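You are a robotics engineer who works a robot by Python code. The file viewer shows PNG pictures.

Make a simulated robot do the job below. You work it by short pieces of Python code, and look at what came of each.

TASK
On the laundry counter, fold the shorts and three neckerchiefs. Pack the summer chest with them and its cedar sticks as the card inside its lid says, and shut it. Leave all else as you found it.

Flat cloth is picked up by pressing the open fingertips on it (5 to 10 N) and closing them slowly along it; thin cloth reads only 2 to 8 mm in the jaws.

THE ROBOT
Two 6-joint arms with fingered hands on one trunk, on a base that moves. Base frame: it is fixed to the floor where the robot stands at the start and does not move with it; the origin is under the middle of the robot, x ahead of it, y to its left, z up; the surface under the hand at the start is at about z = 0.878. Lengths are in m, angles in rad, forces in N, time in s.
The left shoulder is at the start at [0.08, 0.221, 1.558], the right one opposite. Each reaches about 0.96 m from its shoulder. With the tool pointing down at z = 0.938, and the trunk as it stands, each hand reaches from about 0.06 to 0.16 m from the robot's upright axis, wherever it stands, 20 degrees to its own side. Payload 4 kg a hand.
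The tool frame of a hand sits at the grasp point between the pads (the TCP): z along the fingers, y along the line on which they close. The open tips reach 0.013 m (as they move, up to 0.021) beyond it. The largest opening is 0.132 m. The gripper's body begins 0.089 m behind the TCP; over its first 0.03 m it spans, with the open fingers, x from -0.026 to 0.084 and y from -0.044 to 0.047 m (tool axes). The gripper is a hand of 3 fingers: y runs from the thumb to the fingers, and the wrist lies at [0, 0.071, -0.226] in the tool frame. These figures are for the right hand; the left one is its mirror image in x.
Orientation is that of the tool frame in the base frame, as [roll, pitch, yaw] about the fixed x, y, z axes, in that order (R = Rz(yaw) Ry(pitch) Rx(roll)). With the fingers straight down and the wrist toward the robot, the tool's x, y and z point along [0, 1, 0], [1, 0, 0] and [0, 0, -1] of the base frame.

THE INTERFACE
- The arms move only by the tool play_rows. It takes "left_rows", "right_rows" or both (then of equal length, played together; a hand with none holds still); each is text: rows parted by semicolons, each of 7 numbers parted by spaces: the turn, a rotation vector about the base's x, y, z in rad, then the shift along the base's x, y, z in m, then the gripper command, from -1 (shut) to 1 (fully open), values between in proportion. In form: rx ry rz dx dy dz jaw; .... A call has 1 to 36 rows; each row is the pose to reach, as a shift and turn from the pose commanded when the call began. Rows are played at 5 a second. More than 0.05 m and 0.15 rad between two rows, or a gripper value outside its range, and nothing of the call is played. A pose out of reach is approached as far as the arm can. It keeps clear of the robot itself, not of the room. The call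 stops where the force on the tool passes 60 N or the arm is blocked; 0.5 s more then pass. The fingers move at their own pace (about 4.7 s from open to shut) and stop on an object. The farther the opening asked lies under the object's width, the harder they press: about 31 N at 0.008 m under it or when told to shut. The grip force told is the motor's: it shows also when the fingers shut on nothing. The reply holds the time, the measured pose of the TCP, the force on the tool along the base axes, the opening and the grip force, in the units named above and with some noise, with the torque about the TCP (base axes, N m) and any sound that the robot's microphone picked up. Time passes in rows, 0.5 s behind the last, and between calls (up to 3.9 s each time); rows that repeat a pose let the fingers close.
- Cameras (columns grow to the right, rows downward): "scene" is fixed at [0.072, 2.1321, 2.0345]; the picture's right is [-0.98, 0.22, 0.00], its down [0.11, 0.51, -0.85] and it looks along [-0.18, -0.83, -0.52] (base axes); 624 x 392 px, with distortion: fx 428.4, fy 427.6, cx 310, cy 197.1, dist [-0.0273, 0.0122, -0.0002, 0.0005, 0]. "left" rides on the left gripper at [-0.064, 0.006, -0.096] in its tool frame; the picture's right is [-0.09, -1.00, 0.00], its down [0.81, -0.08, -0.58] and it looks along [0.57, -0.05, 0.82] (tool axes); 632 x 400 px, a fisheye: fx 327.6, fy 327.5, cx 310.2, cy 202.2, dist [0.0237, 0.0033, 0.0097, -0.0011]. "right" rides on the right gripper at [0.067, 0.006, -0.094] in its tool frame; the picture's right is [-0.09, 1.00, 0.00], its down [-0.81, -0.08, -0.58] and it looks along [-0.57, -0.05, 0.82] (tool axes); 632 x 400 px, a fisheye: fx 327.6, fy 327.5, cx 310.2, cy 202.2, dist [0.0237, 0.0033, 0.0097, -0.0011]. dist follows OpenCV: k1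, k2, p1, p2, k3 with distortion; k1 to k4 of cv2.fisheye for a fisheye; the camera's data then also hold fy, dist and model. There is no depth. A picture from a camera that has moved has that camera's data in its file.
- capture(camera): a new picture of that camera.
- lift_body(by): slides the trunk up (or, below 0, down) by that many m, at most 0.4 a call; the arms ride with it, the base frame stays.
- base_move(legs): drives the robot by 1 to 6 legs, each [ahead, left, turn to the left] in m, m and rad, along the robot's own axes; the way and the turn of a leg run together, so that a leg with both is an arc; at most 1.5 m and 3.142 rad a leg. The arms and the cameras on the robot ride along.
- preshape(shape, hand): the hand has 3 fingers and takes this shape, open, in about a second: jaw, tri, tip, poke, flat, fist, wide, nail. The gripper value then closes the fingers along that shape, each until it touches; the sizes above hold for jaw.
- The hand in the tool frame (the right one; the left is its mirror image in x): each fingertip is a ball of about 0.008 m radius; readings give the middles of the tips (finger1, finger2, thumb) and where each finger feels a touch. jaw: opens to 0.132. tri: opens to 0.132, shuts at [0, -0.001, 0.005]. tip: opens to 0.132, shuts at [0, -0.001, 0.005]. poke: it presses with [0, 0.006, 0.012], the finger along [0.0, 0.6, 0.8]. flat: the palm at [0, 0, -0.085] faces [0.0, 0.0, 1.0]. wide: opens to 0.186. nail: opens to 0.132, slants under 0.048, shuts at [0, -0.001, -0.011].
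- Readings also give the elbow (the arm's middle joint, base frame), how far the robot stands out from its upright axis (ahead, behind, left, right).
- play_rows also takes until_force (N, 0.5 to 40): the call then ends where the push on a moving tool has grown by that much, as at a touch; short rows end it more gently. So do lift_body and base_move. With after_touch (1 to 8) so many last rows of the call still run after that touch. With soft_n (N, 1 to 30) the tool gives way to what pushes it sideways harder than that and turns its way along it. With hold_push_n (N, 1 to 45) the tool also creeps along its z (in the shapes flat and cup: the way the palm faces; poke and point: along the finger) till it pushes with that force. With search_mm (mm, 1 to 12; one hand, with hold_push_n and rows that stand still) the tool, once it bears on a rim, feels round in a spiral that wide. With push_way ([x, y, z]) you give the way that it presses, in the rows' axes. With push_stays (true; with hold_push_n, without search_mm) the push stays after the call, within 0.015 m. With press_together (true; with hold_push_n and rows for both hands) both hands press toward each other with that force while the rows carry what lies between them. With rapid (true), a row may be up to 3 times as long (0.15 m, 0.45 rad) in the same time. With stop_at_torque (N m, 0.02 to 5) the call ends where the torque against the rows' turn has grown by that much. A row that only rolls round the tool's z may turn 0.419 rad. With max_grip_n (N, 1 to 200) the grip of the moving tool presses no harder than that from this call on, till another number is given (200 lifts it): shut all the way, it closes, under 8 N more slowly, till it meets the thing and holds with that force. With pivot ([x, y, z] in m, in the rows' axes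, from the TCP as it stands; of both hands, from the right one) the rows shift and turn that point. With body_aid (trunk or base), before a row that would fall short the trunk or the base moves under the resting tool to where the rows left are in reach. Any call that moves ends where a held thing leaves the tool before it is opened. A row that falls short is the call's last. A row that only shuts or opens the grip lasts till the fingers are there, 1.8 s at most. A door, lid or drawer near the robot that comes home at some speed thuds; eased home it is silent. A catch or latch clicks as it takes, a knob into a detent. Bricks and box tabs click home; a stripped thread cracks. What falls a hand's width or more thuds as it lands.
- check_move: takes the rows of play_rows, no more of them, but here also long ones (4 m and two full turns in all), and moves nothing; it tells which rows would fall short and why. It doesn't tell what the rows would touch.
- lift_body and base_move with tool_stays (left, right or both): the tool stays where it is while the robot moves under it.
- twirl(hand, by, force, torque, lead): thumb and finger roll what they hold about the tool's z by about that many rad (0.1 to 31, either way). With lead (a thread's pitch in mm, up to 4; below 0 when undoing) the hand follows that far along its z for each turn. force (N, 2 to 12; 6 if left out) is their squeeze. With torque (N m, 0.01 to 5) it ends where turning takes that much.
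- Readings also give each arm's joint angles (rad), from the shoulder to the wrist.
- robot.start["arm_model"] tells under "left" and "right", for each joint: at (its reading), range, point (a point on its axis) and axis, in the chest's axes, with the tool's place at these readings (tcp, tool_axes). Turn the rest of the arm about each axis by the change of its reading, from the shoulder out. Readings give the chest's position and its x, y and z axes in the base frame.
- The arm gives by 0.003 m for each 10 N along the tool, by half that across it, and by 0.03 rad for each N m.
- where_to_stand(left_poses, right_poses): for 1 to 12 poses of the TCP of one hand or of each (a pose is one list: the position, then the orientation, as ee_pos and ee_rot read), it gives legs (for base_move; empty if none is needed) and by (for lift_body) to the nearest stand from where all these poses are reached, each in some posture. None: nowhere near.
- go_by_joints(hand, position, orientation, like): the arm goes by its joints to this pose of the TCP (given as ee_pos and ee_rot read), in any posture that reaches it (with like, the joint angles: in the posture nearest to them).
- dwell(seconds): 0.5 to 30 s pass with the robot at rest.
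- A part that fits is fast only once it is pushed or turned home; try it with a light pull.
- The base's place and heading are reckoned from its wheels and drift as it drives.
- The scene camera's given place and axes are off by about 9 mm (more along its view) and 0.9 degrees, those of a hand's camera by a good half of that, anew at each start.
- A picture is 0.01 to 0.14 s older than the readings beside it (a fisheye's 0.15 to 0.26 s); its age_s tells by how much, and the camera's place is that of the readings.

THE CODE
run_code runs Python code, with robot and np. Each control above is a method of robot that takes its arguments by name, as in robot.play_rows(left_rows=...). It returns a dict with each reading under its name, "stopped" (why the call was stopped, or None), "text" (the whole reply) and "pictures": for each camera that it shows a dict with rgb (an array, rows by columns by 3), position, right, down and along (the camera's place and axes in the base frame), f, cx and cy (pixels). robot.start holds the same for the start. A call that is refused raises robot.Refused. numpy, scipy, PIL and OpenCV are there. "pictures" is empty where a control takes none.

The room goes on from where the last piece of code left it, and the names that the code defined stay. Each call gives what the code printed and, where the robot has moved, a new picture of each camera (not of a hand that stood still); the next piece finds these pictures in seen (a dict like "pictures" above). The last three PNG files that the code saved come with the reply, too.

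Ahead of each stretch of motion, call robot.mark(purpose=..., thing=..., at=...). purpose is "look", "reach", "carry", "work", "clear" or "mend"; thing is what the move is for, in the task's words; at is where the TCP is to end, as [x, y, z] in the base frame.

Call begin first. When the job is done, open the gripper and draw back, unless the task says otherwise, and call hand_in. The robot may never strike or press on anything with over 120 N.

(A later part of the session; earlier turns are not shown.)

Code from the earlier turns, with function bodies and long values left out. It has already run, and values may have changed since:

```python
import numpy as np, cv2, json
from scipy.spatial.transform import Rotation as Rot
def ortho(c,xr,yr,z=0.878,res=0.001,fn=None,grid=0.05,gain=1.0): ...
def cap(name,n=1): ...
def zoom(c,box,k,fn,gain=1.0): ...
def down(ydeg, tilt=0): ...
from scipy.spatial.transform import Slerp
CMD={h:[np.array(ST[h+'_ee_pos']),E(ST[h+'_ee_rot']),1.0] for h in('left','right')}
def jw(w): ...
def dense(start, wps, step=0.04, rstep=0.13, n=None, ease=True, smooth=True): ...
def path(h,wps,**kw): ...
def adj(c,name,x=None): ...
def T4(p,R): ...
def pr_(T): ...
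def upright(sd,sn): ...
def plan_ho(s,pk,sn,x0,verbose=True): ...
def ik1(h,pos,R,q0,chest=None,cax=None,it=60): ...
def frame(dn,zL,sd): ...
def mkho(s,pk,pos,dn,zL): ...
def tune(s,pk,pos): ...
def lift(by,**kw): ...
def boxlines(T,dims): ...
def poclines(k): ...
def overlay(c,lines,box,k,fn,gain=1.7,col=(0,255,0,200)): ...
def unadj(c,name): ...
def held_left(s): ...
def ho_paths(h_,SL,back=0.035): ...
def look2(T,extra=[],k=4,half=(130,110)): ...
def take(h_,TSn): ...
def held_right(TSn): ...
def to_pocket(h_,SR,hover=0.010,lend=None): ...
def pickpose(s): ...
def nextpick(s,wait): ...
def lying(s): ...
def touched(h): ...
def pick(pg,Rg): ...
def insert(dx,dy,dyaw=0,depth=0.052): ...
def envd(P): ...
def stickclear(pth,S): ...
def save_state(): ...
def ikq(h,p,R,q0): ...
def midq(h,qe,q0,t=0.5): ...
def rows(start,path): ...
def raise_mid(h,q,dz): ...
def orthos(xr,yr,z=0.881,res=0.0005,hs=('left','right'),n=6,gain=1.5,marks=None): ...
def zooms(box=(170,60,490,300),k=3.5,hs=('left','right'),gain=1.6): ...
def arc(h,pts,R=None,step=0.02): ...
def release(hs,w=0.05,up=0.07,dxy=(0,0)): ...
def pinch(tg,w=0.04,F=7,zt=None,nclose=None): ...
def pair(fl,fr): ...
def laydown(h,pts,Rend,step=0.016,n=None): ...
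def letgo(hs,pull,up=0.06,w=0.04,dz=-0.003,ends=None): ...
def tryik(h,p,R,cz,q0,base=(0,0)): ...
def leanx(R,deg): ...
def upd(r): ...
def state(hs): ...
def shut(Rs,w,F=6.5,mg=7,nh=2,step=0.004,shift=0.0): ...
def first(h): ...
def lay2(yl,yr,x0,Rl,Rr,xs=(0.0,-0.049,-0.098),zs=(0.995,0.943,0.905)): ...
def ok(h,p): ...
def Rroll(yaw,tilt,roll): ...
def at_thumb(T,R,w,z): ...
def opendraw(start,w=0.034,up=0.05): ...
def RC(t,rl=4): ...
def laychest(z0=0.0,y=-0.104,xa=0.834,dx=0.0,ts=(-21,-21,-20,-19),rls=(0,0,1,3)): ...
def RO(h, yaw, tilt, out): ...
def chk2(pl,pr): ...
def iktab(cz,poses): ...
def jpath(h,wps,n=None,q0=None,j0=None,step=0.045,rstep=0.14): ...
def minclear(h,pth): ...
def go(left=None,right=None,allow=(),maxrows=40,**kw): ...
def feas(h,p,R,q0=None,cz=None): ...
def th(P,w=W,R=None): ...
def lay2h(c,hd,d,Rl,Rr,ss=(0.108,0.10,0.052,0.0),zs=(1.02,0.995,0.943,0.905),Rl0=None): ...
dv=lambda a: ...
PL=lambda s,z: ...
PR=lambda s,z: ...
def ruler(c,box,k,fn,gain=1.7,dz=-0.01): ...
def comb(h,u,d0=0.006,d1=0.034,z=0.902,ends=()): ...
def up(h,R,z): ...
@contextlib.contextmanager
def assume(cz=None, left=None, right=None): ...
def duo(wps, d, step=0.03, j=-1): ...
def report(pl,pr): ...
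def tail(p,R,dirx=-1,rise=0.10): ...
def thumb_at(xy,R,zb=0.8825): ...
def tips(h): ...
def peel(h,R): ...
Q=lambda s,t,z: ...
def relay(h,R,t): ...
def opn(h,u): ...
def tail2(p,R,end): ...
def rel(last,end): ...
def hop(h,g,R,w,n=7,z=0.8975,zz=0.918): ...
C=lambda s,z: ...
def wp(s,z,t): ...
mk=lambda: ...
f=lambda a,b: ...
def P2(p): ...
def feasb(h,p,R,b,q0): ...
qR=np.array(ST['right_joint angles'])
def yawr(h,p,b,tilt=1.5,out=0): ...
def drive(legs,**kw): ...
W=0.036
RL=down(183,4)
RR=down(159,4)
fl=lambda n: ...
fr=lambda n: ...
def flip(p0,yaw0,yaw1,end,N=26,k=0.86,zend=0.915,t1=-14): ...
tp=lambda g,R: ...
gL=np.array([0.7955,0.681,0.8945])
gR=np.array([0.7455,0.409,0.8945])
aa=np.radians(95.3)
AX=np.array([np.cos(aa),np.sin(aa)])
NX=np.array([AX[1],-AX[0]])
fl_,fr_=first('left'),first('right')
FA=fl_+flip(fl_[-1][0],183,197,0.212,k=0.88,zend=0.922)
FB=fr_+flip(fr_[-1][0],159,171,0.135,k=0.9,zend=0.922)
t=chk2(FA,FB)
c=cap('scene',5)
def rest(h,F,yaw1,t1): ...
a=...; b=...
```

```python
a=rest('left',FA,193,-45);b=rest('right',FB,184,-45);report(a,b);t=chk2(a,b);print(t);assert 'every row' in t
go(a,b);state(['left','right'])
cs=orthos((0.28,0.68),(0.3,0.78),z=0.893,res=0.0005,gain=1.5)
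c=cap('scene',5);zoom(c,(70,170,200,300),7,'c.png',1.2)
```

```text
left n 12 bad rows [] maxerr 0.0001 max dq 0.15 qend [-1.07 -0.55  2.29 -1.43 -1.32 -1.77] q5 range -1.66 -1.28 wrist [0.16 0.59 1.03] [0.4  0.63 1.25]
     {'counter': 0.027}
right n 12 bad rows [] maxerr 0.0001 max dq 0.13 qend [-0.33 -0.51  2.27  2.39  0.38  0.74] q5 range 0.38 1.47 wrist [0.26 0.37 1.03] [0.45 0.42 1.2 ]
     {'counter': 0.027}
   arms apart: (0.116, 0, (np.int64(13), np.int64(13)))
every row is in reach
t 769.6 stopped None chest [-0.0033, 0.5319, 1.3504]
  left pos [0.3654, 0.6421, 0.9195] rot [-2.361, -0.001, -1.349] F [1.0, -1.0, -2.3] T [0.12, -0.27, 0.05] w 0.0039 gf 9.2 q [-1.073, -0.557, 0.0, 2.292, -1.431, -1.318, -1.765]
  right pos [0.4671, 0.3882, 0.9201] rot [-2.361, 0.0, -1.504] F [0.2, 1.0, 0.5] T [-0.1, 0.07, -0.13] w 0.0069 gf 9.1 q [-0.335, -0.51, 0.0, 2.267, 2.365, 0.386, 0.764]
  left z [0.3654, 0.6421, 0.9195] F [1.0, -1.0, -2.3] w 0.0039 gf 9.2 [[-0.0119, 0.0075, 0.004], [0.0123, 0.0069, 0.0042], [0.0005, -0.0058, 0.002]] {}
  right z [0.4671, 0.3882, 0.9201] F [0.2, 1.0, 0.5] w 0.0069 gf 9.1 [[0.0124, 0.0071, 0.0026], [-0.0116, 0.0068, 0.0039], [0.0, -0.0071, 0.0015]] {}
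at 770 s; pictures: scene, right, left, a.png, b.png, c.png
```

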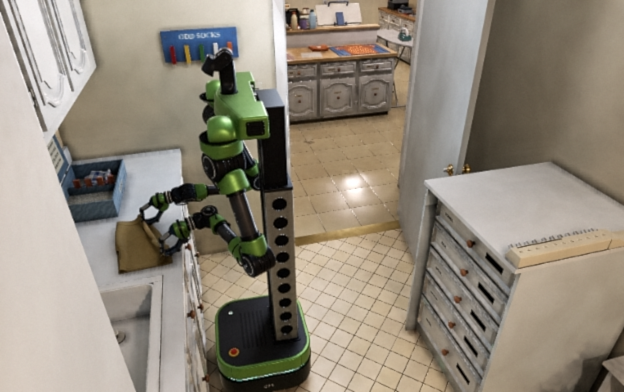

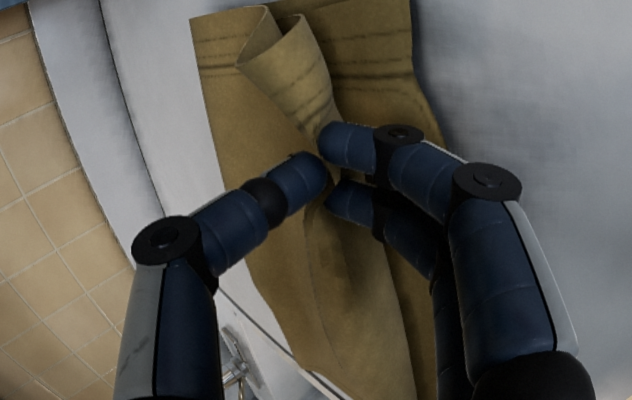

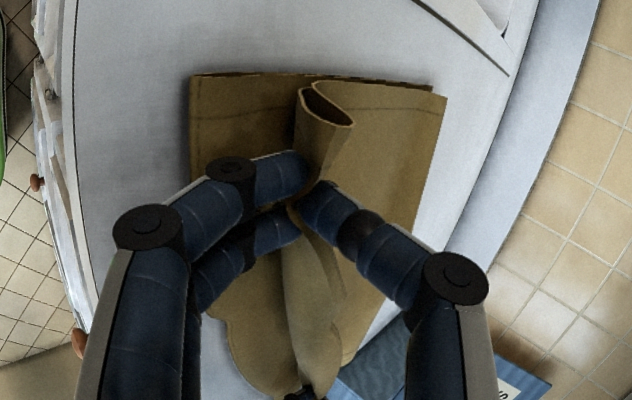

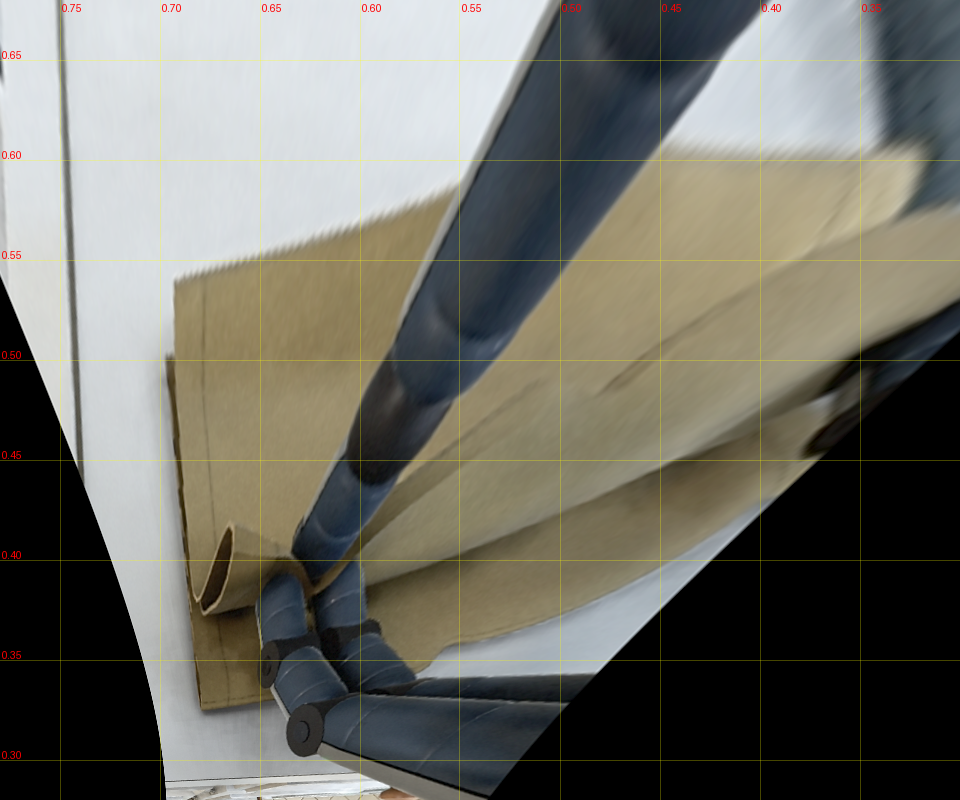

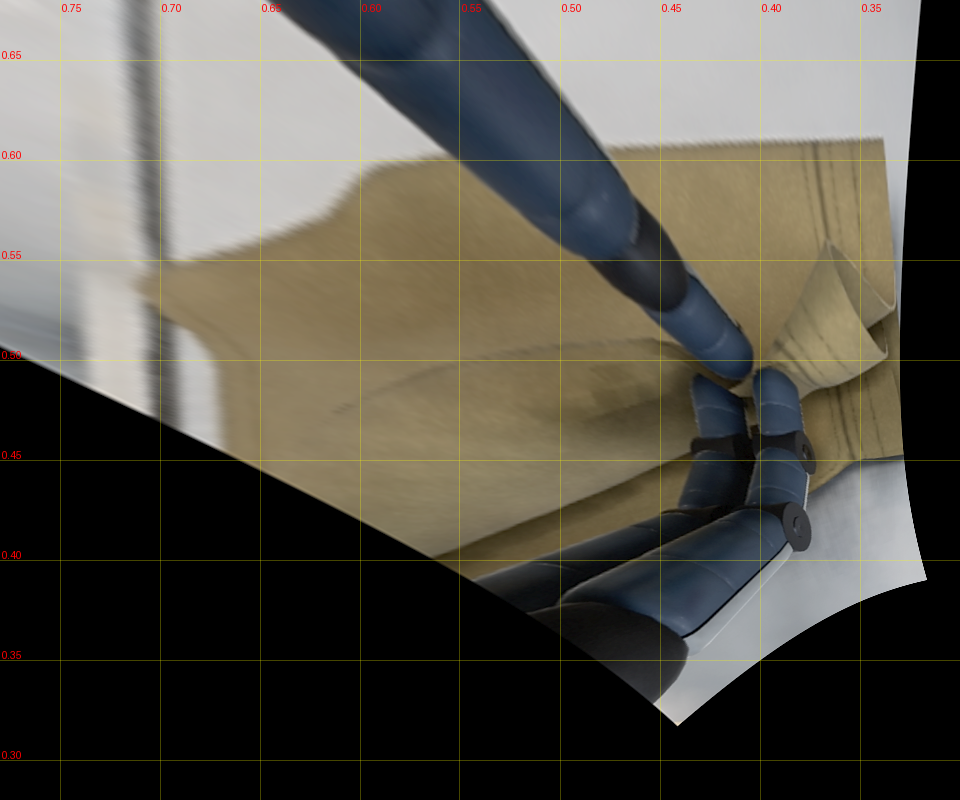

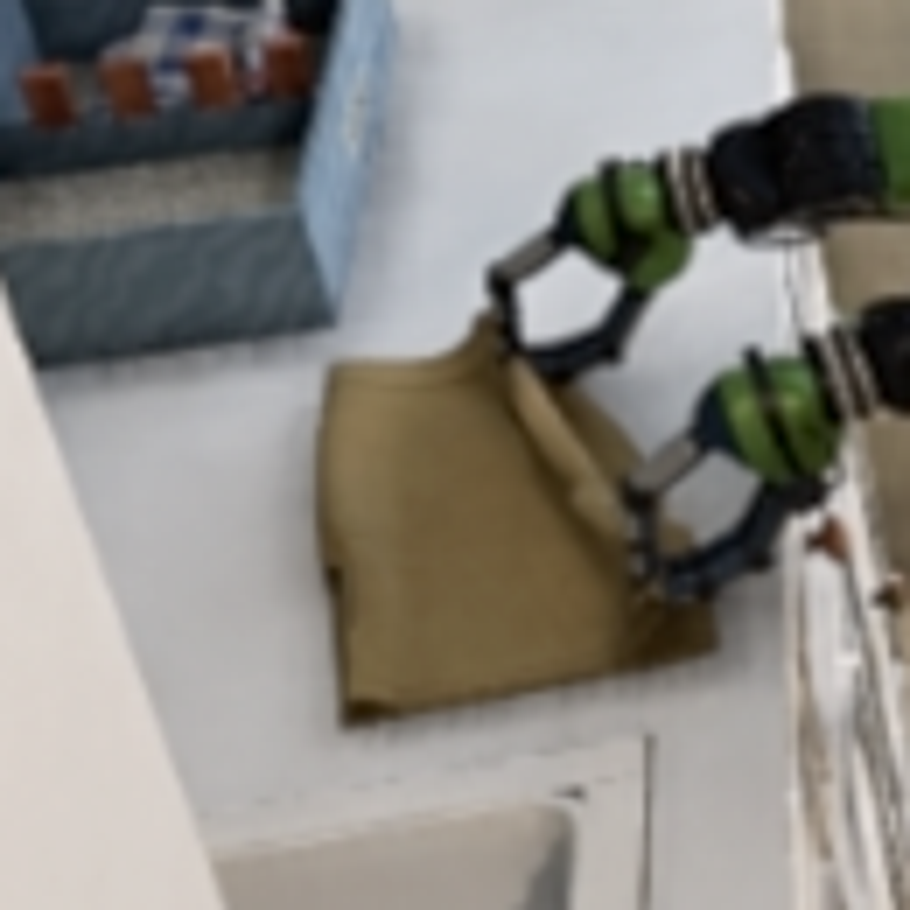

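```python
def laylet(h,yaw,d,yaw2):
    p=CMD[h][0];u=np.r_[-NX,0];b=np.r_[p[:2],0]+u*d
    S=[(0,0.909,-45,0),(0.002,0.909,-45,0.014),(0.008,0.909,-39,0.02),(0.017,0.907,-32,0.022),(0.027,0.906,-25,0.023),(0.036,0.909,-19,0.024),(0.041,0.925,-14,0.03)]
    a=[(np.r_[p[:2],0]+u*d*0.5+[0,0,0.915],down(yaw,-45),-1)]
    for i,(s,z,t,w) in enumerate(S): a.append((b+u*s+[0,0,z],down(yaw+(yaw2-yaw)*max(0,i-1)/5,t),jw(w)))
    return a
a=laylet('left',193,0.012,190);b=laylet('right',184,0.011,174)
report(a,b);t=chk2(a,b);print(t);assert 'every row' in t
robot.mark(purpose='work',thing='shorts',at=a[1][0].round(3).tolist())
go(a,b)
cs=orthos((0.28,0.68),(0.3,0.78),z=0.893,res=0.0005,gain=1.5)
c=cap('scene',5);zoom(c,(70,170,200,300),7,'c.png',1.2)
```

```text
left n 8 bad rows [] maxerr 0.0002 max dq 0.15 qend [-0.86 -0.48  2.54 -0.77 -1.48 -2.28] q5 range -1.48 -1.34 wrist [0.15 0.59 1.02] [0.19 0.62 1.13]
     {'counter': 0.007}
right n 8 bad rows [] maxerr 0.0001 max dq 0.19 qend [-0.37 -0.31  2.43  2.74  1.26  0.42] q5 range 0.35 1.26 wrist [0.25 0.37 1.02] [0.29 0.4  1.13]
     {'counter': 0.007}
   arms apart: (0.134, 4, (np.int64(13), np.int64(13)))
every row is in reach
t 771.6 stopped None chest [-0.003, 0.5318, 1.3504]
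  left pos [0.313, 0.6372, 0.9223] rot [-2.899, -0.005, -1.399] F [-0.1, 0.0, -3.2] T [0.05, -0.29, -0.07] w 0.0297 gf 0.0 q [-0.866, -0.494, 0.0, 2.538, -0.773, -1.473, -2.257]
  right pos [0.4156, 0.3828, 0.9226] rot [-2.901, -0.003, -1.676] F [0.4, 0.2, -0.1] T [-0.04, 0.07, -0.03] w 0.0299 gf 0.0 q [-0.377, -0.312, 0.0, 2.423, 2.737, 1.255, 0.429]
at 772 s; pictures: scene, right, left, a.png, b.png, c.png
```

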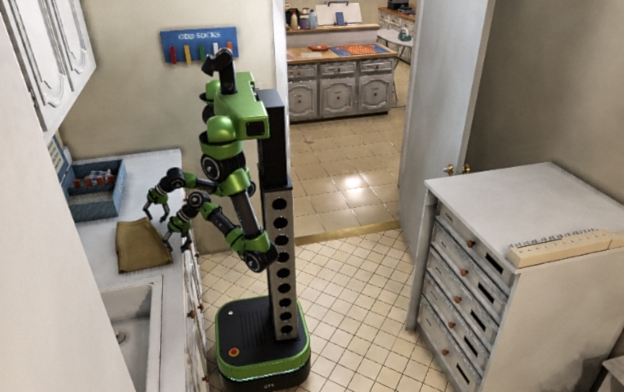

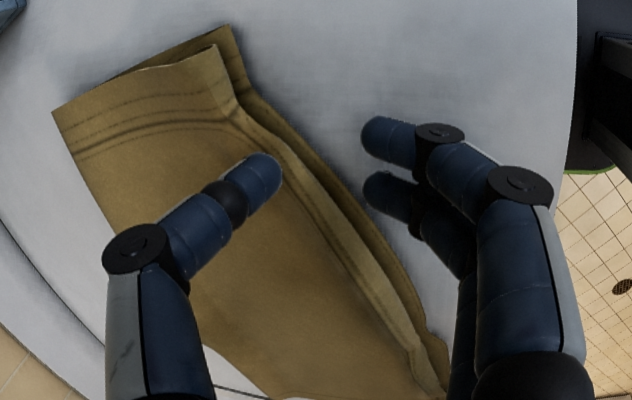

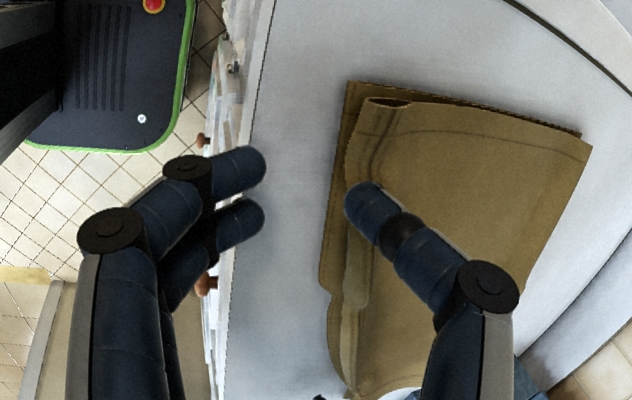

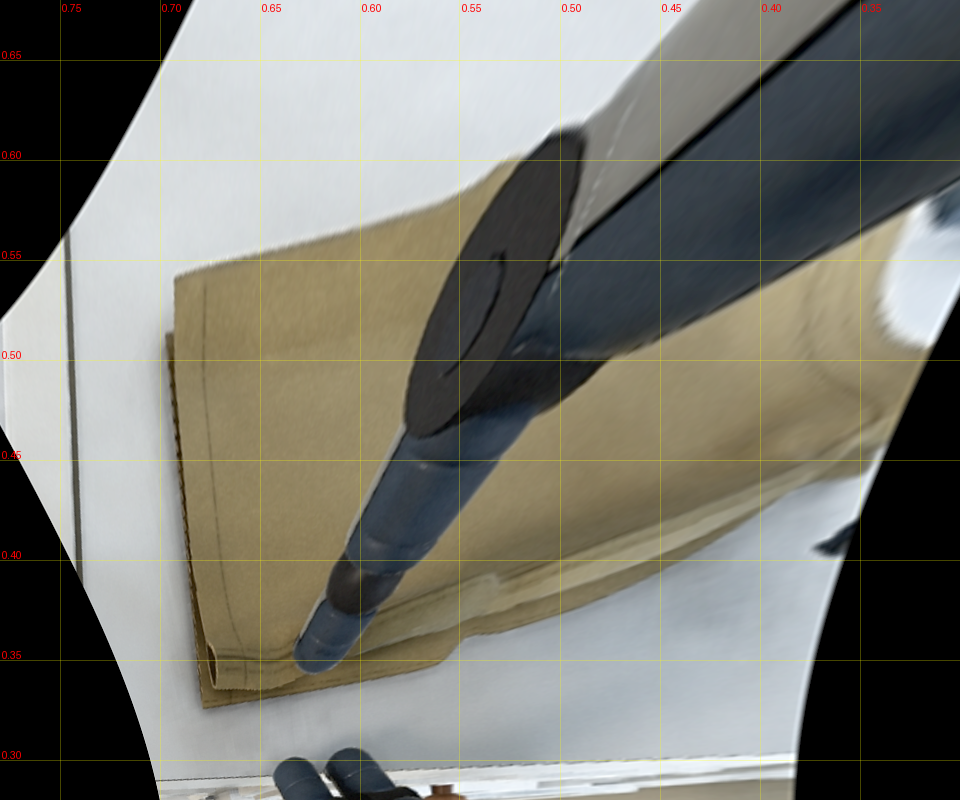

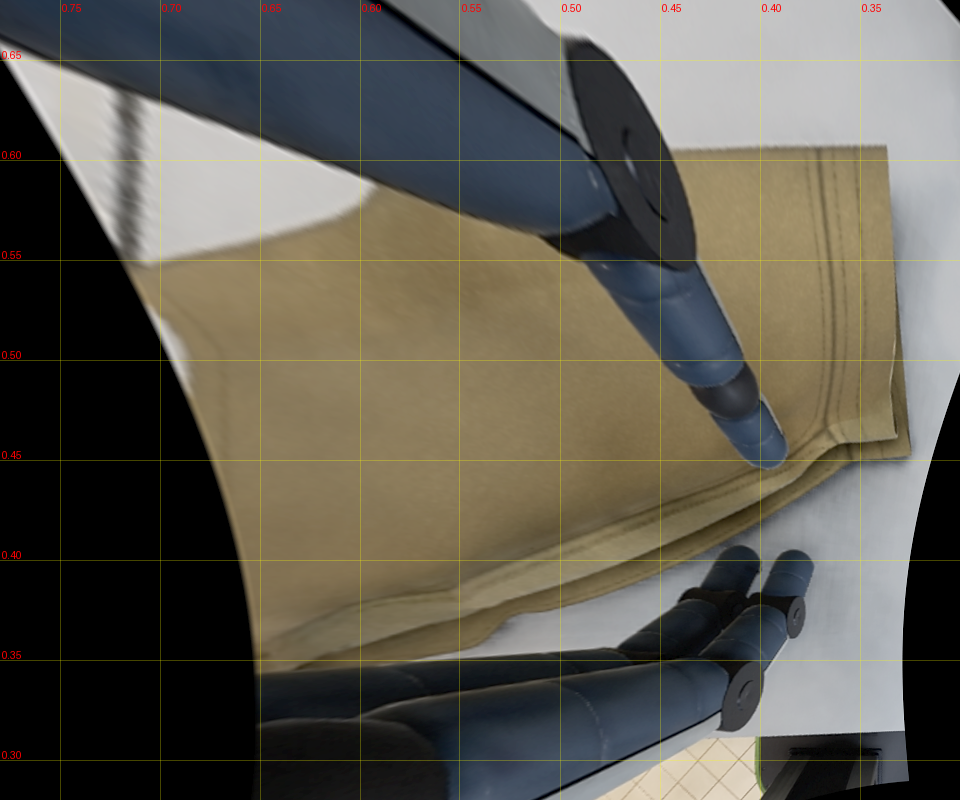

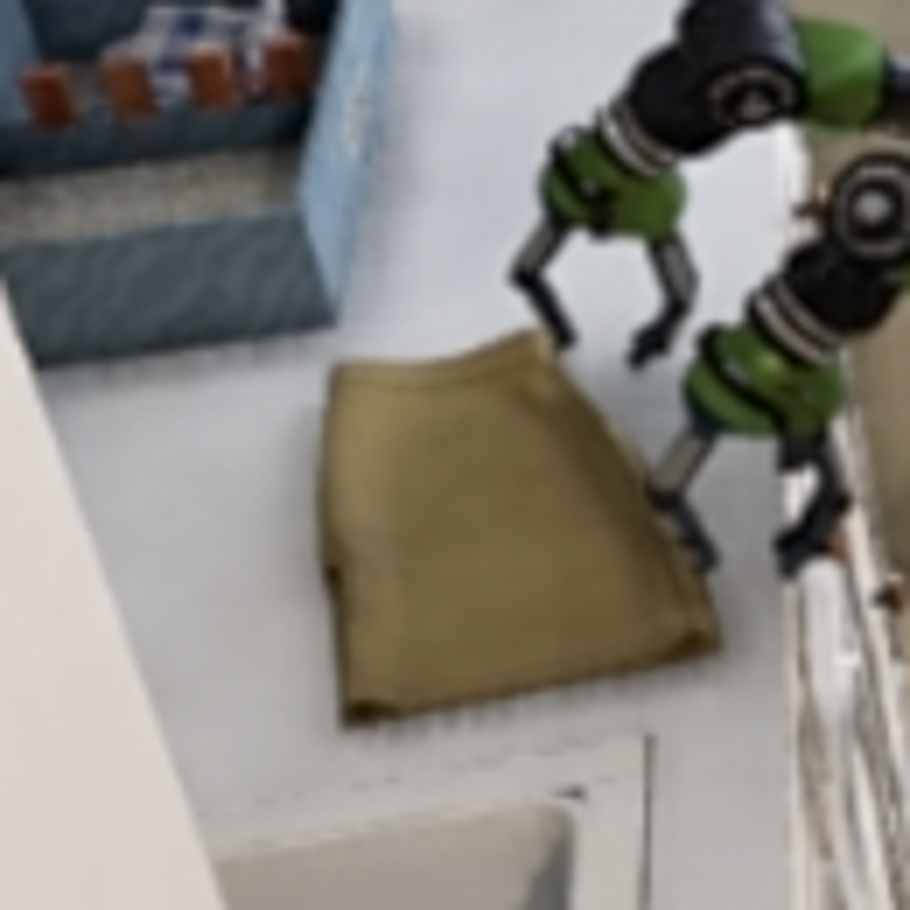

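```python
for cz in (1.48,1.51,1.54):
    b=(-0.002,0.532,cz)
    def yr2(p):
        o=[y for y in range(80,200,1) if feasb('right',p,down(y,0.5),b,qR) is not None];return o[0],o[-1]
    print(cz,yr2((0.495,0.515,0.90)),yr2((0.495,0.515,0.94)),yr2((0.535,0.51,0.90)),yr2((0.535,0.44,0.90)),yawr('left',(0.535,0.595,0.90),b))
```

```text
1.48 (88, 186) (99, 185) (80, 184) (80, 176) (168, 258)
1.51 (80, 187) (91, 186) (80, 185) (80, 177) (168, 258)
1.54 (80, 188) (82, 187) (80, 186) (80, 178) (168, 258)
at 772 s; pictures: none, as the robot has not moved
```

```python
robot.mark(purpose='reach',thing='shorts',at=[0.488,0.52,0.90])
lift(0.15)
c1={h:adj(cap(h,4),h) for h in('left','right')}
p0=np.array([0.488,0.52,0.899]);R0=down(100,0.5)
fr=lambda n:path('right',[(np.array([0.46,0.46,1.0]),down(132,-4),jw(0.09)),(p0+[0,0,0.04],R0,1)],n=n,step=0.03)
fl=lambda n:path('left',[(np.array([0.47,0.735,1.02]),down(192,1.5),jw(0.09))],n=n,step=0.03)
pl,pr=pair(fl,fr);report(pl,pr);t=chk2(pl,pr);print(t);assert 'every row' in t
go(pl,pr)
cs=orthos((0.28,0.68),(0.3,0.78),z=0.893,res=0.0005,gain=1.5,hs=('left',))
ortho(c1['right'],(0.28,0.68),(0.3,0.78),z=0.893,res=0.0005,gain=1.5).save('b.png')
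ortho(c1['left'],(0.28,0.68),(0.3,0.78),z=0.893,res=0.0005,gain=1.5).save('c.png')
```

```text
t 773.9 stopped None chest [-0.0035, 0.5319, 1.5005]
  left pos [0.313, 0.6373, 1.0715] rot [-2.899, -0.003, -1.397] F [-0.3, 0.5, -2.5] T [-0.03, -0.27, -0.1] w 0.0297 gf 0.2 q [-0.866, -0.494, 0.0, 2.534, -0.775, -1.473, -2.255]
  right pos [0.4153, 0.3833, 1.0723] rot [-2.901, -0.003, -1.676] F [0.1, 0.3, 0.0] T [-0.06, 0.0, -0.04] w 0.0299 gf 0.1 q [-0.379, -0.312, 0.0, 2.421, 2.735, 1.257, 0.431]
left n 12 bad rows [] maxerr 0.0002 max dq 0.11 qend [-0.09 -0.07  2.12 -0.19 -1.41 -2.87] q5 range -1.45 -1.36 wrist [0.2  0.62 1.25] [0.41 0.72 1.27]
     {}
right n 12 bad rows [] maxerr 0.0000 max dq 0.14 qend [-0.6   0.29  1.43  2.47  1.96  1.81] q5 range 1.3 1.96 wrist [0.3  0.41 1.17] [0.48 0.59 1.27]
     {}
   arms apart: (0.055, 11, (np.int64(12), np.int64(13)))
every row is in reach
t 776.7 stopped None chest [-0.0023, 0.5323, 1.5001]
  left pos [0.4705, 0.7352, 1.0204] rot [3.115, 0.0, -1.36] F [0.1, -0.3, -1.3] T [0.06, -0.08, -0.04] w 0.0906 gf 0.0 q [-0.093, -0.073, 0.0, 2.128, -0.19, -1.407, -2.868]
  right pos [0.4884, 0.52, 0.9392] rot [3.135, 0.0, -2.969] F [0.5, 0.2, 0.5] T [-0.05, 0.07, -0.01] w 0.1318 gf 0.2 q [-0.607, 0.286, 0.0, 1.438, 2.466, 1.962, 1.813]
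at 777 s; pictures: scene, right, left, a.png, b.png, c.png
```

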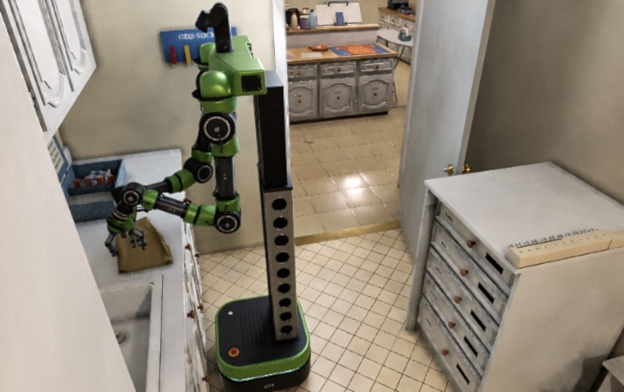

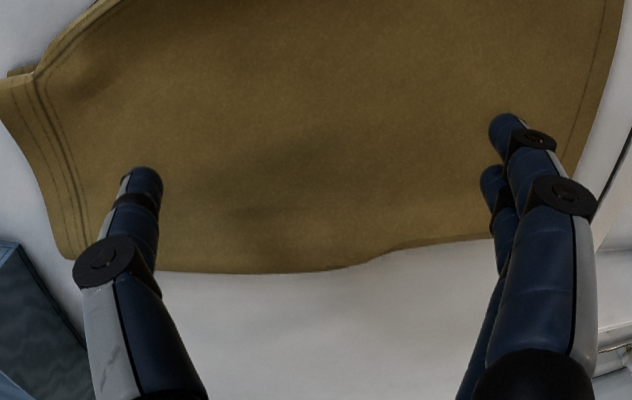

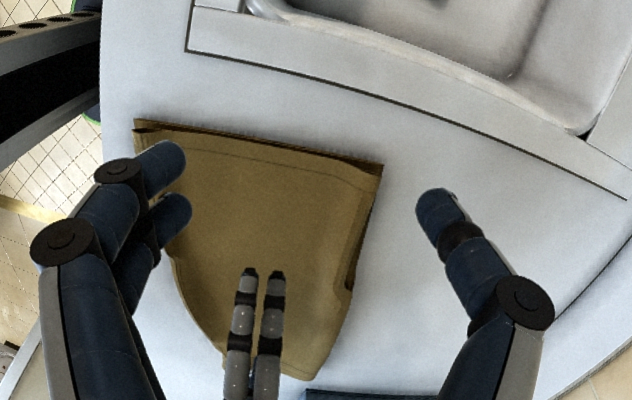

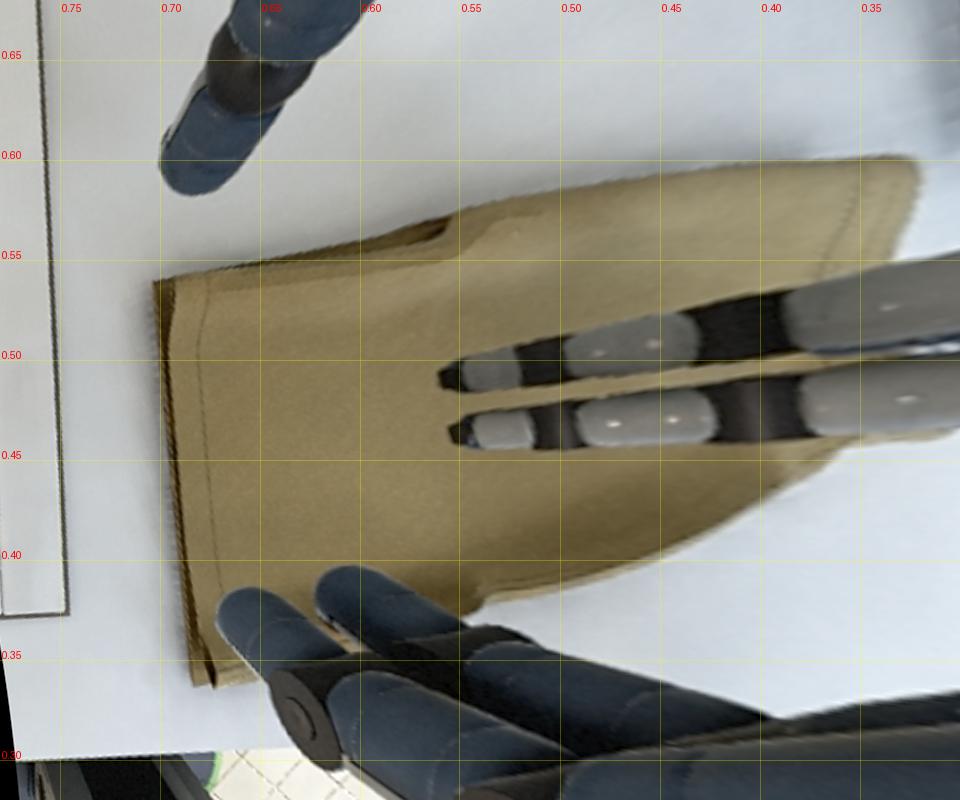

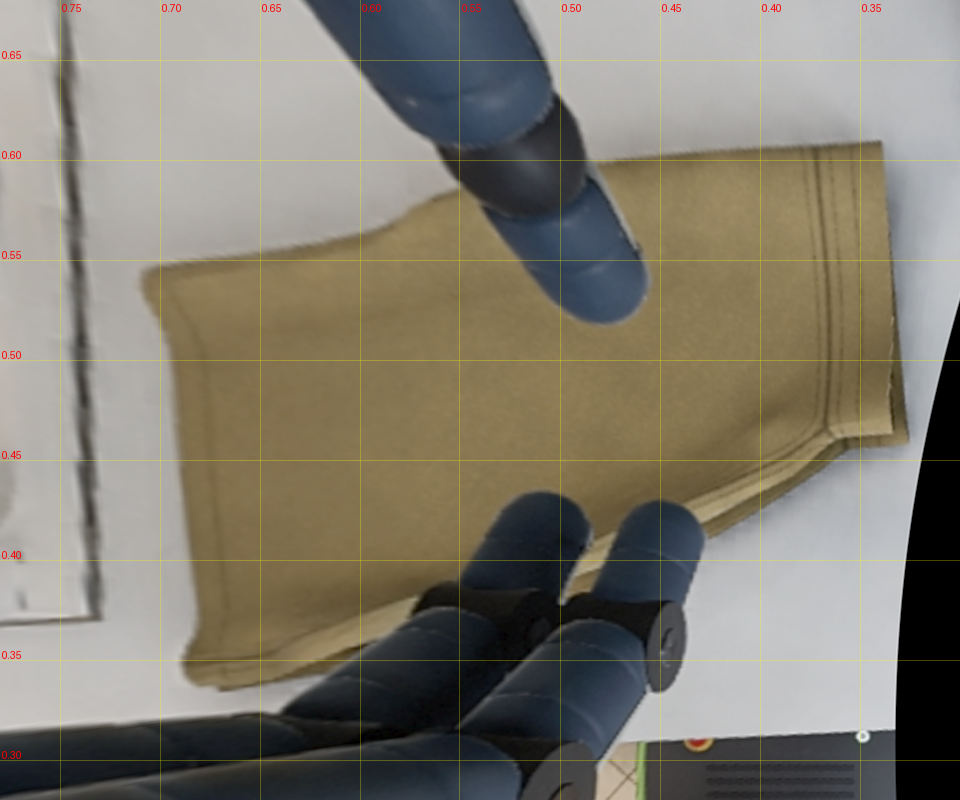

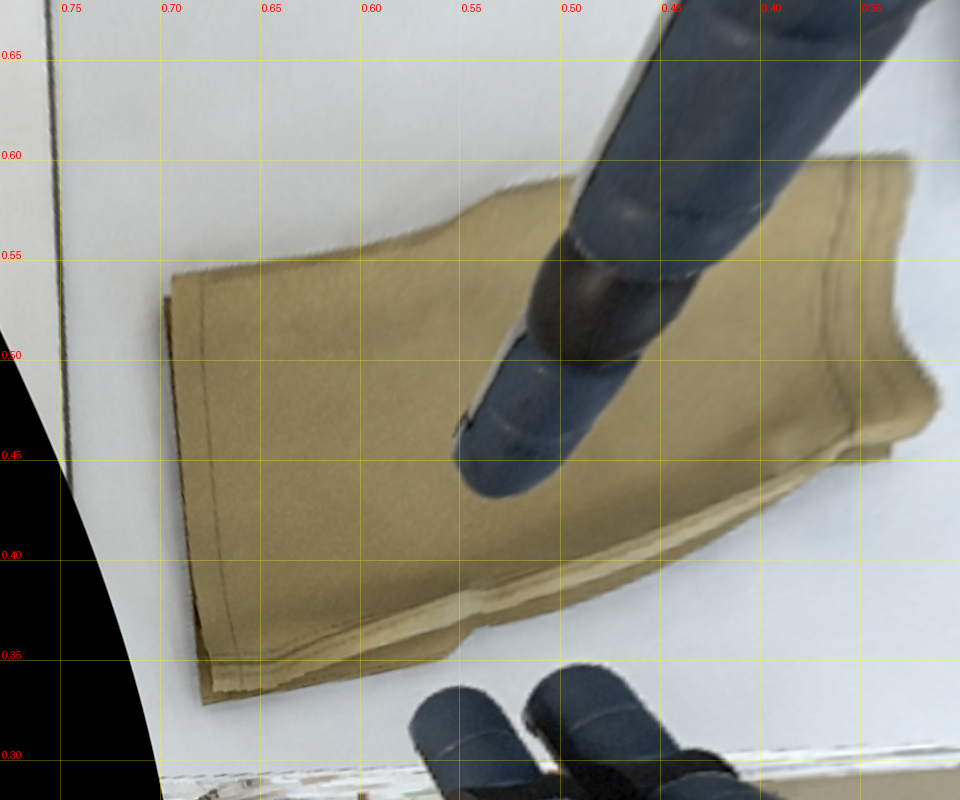

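```python
p0=np.array([0.487,0.52,0.8965])
pa=path('right',[(p0,R0,1)],step=0.016)
robot.mark(purpose='work',thing='shorts',at=[0.535,0.51,0.895])
go(right=pa);state(['right'])
pb=[(p0,R0,1)]*3+dense((p0,R0,1),[(np.array([0.522,0.515,p0[2]]),down(138,0.5),1)],rstep=0.07)
go(right=pb,hold_push_n=6);state(['right'])
cs=orthos((0.28,0.76),(0.28,0.78),z=0.893,res=0.0006,gain=1.5)
```

```text
t 778.2 stopped None chest [-0.0023, 0.5322, 1.5001]
  right pos [0.4874, 0.5199, 0.8968] rot [3.133, 0.002, -2.967] F [0.2, 0.0, 1.0] T [0.02, 0.04, -0.01] w 0.1318 gf 0.0 q [-0.607, 0.284, 0.0, 1.318, 2.494, 1.864, 1.895]
  right z [0.4874, 0.5199, 0.8968] F [0.2, 0.0, 1.0] w 0.1318 gf 0.0 [[0.0117, 0.0745, 0.0056], [-0.0117, 0.0743, 0.0047], [0.0001, -0.0756, 0.0049]] {}
t 781.5 stopped None chest [-0.0028, 0.5321, 1.5001]
  right pos [0.522, 0.5149, 0.8943] rot [3.133, -0.005, -2.309] F [-1.0, 0.6, 4.7] T [-0.13, -0.06, -0.18] w 0.1306 gf 0.0 q [-0.567, 0.237, 0.0, 1.375, 2.473, 1.438, 1.333]
  right z [0.522, 0.5149, 0.8943] F [-1.0, 0.6, 4.7] w 0.1306 gf 0.0 [[0.0123, 0.0744, 0.0047], [-0.0117, 0.0743, 0.0047], [0.0001, -0.0756, 0.0049]] {}
at 781 s; pictures: scene, right, a.png, b.png
```

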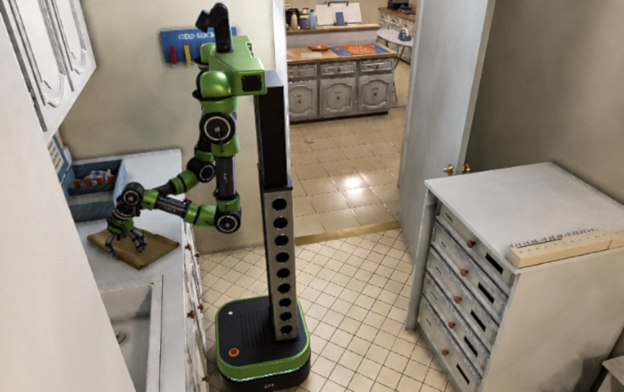

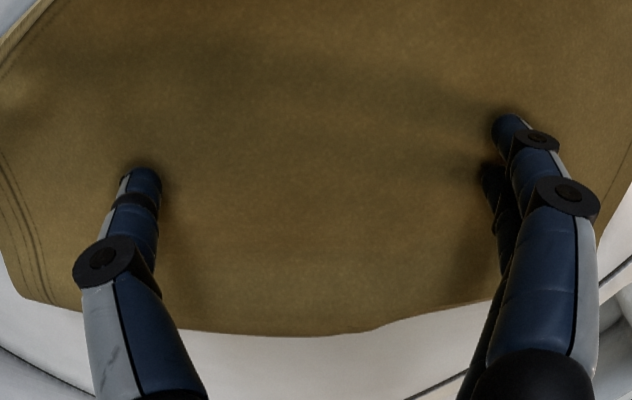

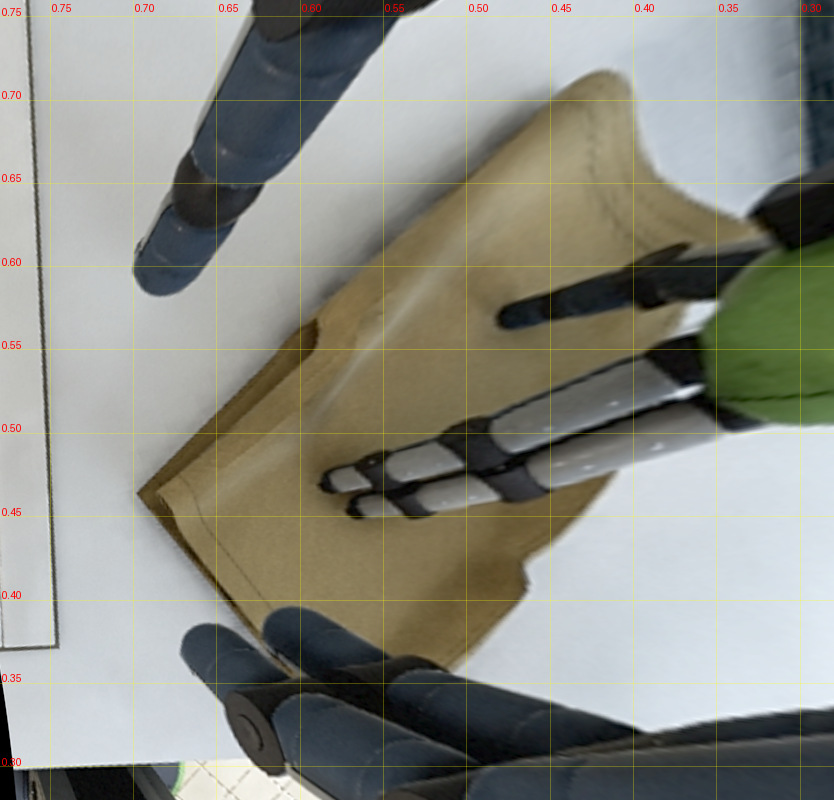

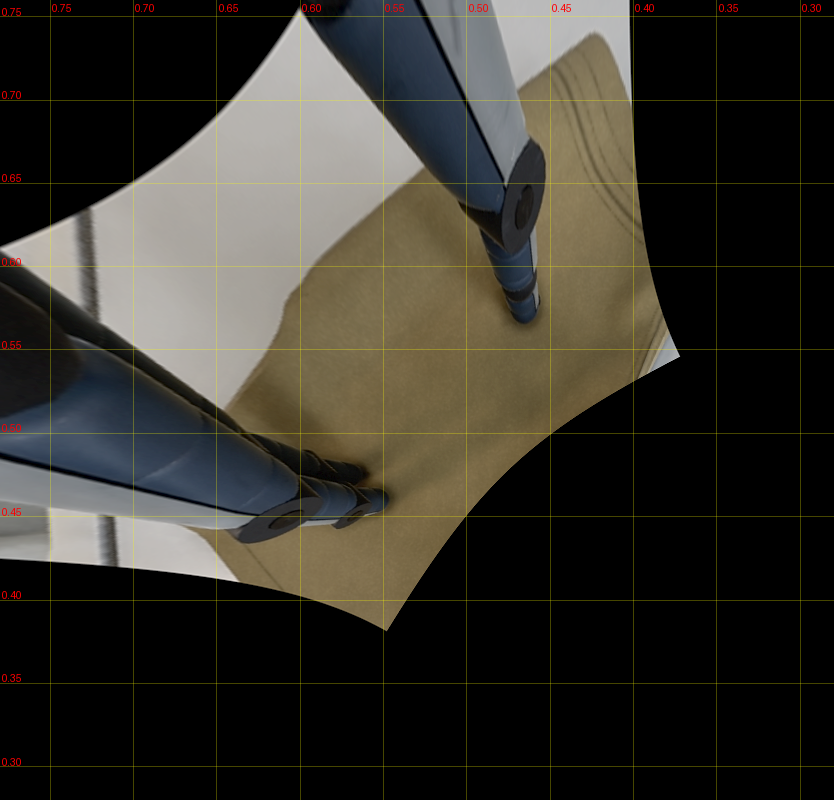

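```python
z=CMD['right'][0][2]
pb=path('right',[(np.array([0.538,0.512,z]),down(182,0.5),1)],rstep=0.07)
report(None,pb)
go(right=pb,hold_push_n=6);state(['right'])
cs=orthos((0.28,0.76),(0.28,0.78),z=0.895,res=0.0006,gain=1.5)
c=cap('scene',5);zoom(c,(70,170,200,300),7,'c.png',1.2)
```

```text
right n 13 bad rows [] maxerr 0.0001 max dq 0.08 qend [-0.47  0.16  1.48  2.82  1.02  0.51] q5 range 1.02 1.42 wrist [0.47 0.51 1.12] [0.47 0.56 1.12]
     {'counter': 0.004}
t 784.7 stopped None chest [-0.0028, 0.5322, 1.5001]
  right pos [0.5387, 0.5121, 0.894] rot [3.133, 0.002, -1.539] F [-0.5, 1.1, 5.3] T [-0.08, 0.12, -0.2] w 0.1297 gf 0.1 q [-0.469, 0.159, 0.0, 1.478, 2.822, 1.018, 0.517]
  right z [0.5387, 0.5121, 0.894] F [-0.5, 1.1, 5.3] w 0.1297 gf 0.1 [[0.0117, 0.0734, 0.0061], [-0.0117, 0.0743, 0.0047], [-0.0004, -0.0753, 0.0031]] {}
at 785 s; pictures: scene, right, a.png, b.png, c.png
```

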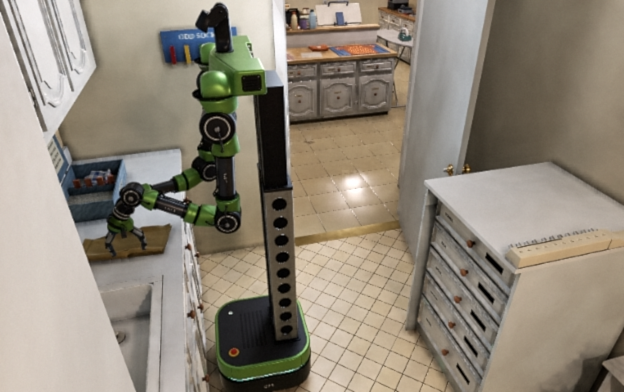

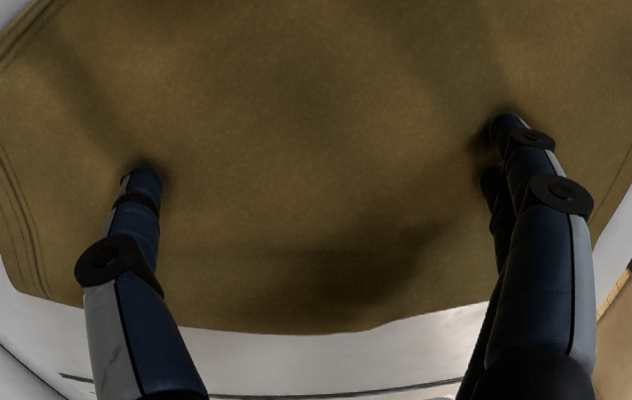

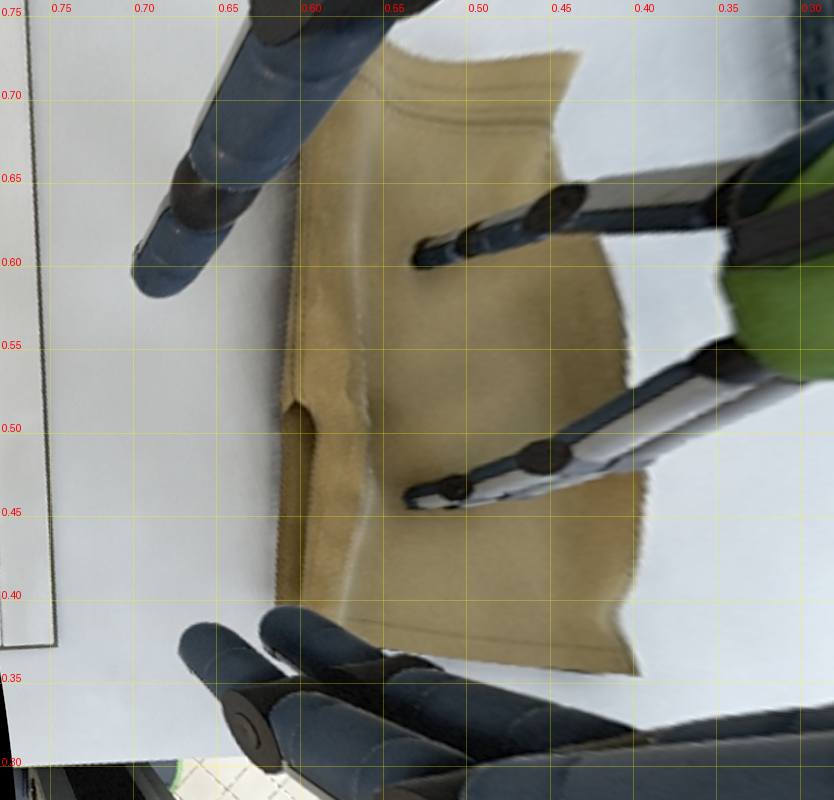

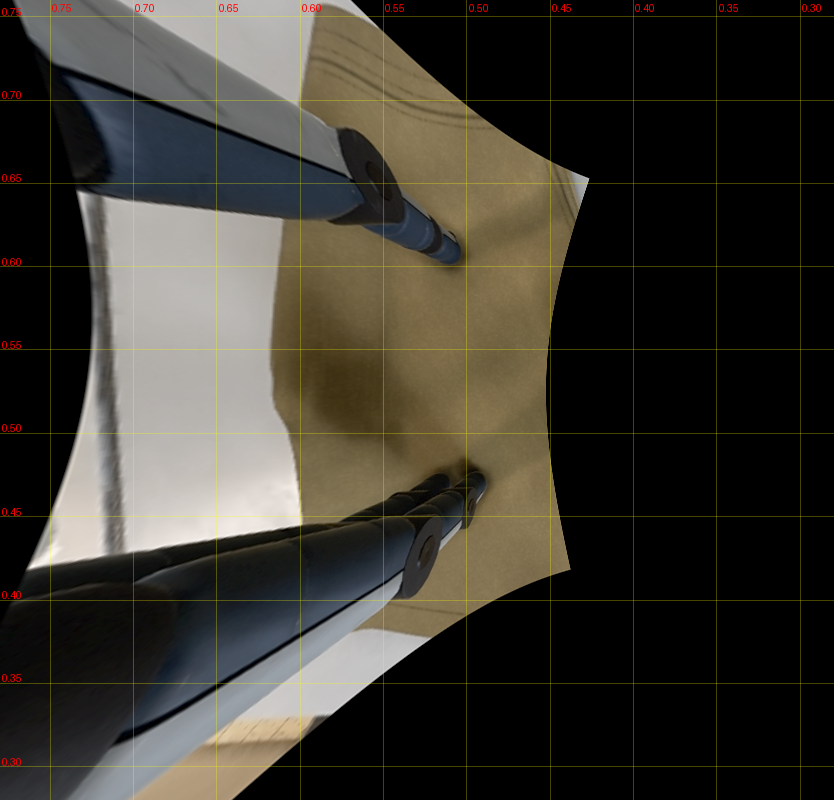

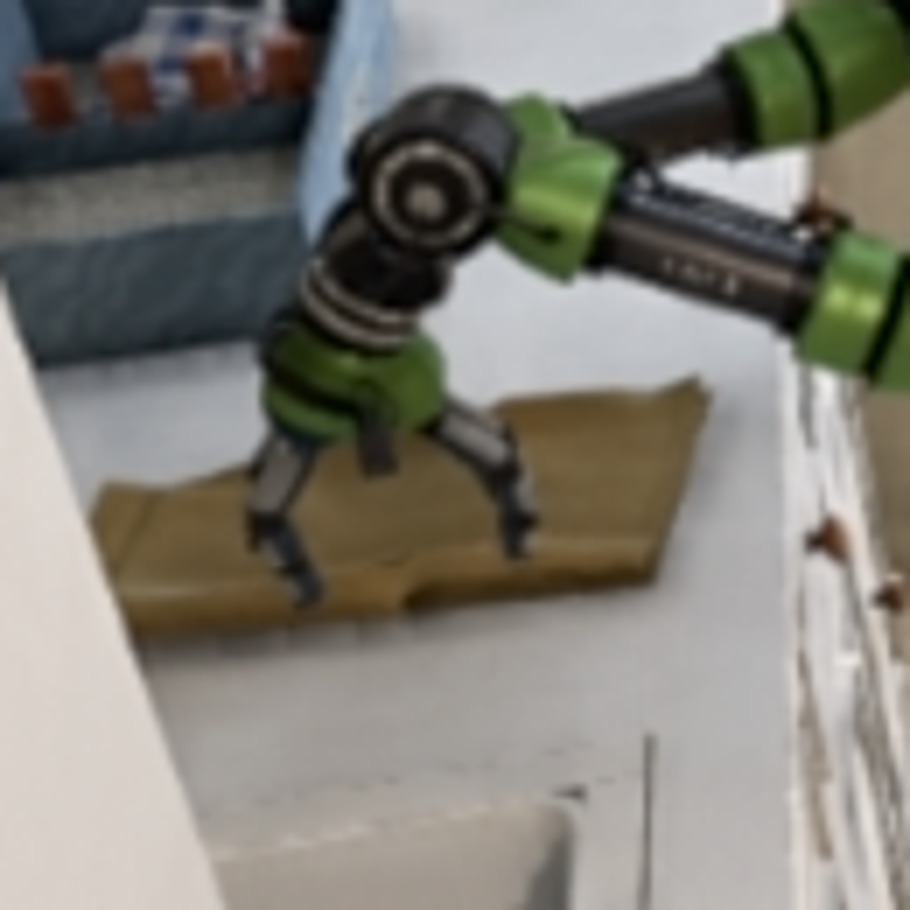

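```python
gL=np.array([0.551,0.576,0.899]);gR=np.array([0.544,0.445,0.899]);W=0.085
RL=down(177,1.5);RR=down(175,1.5)
pR,R0,_=CMD['right']
fl=lambda n:path('left',[(np.array([0.53,0.63,0.975]),down(182,1.5),jw(W)),(gL+[0,0,0.036],RL,jw(W))],n=n,step=0.025)
fr=lambda n:path('right',[(pR+[0,-0.002,0.024],R0,0.95),(gR+[0,0.012,0.038],RR,jw(0.095)),(gR+[0,0,0.036],RR,jw(W))],n=n,step=0.012)
pl,pr=pair(fl,fr);report(pl,pr);t=chk2(pl,pr);print(t);assert 'every row' in t
robot.mark(purpose='reach',thing='shorts',at=gL.tolist())
go(pl,pr)
tp=lambda g,R,w:[(g+R@np.array(t))[:2] for t in ([0.012,w/2+0.008,0.005],[-0.012,w/2+0.008,0.005],[0,-w/2-0.008,0.004])]
cs=orthos((0.30,0.78),(0.33,0.70),z=0.895,res=0.0005,gain=1.5,marks=tp(gL,RL,W)+tp(gR,RR,W))
```

```text
left n 9 bad rows [] maxerr 0.0000 max dq 0.08 qend [-0.4   0.18  1.58 -0.24 -1.13 -2.76] q5 range -1.4 -1.13 wrist [0.41 0.58 1.16] [0.49 0.71 1.24]
     {}
right n 9 bad rows [] maxerr 0.0002 max dq 0.04 qend [-0.33  0.13  1.64  2.86  1.16  0.45] q5 range 1.04 1.16 wrist [0.47 0.45 1.13] [0.48 0.51 1.16]
     {'counter': 0.01}
   arms apart: (0.025, 8, (np.int64(13), np.int64(13)))
every row is in reach
t 787.0 stopped None chest [-0.0021, 0.5318, 1.5001]
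  left pos [0.5511, 0.5757, 0.9354] rot [3.116, 0.002, -1.621] F [0.1, 0.0, -1.8] T [0.01, -0.09, -0.04] w 0.0842 gf 0.0 q [-0.401, 0.169, 0.0, 1.588, -0.241, -1.127, -2.758]
  right pos [0.5437, 0.4452, 0.9326] rot [3.114, 0.002, -1.653] F [-0.1, 0.5, 0.6] T [-0.1, 0.01, -0.01] w 0.0869 gf 2.8 q [-0.335, 0.12, 0.0, 1.642, 2.864, 1.148, 0.45]
at 787 s; pictures: scene, right, left, a.png, b.png
```

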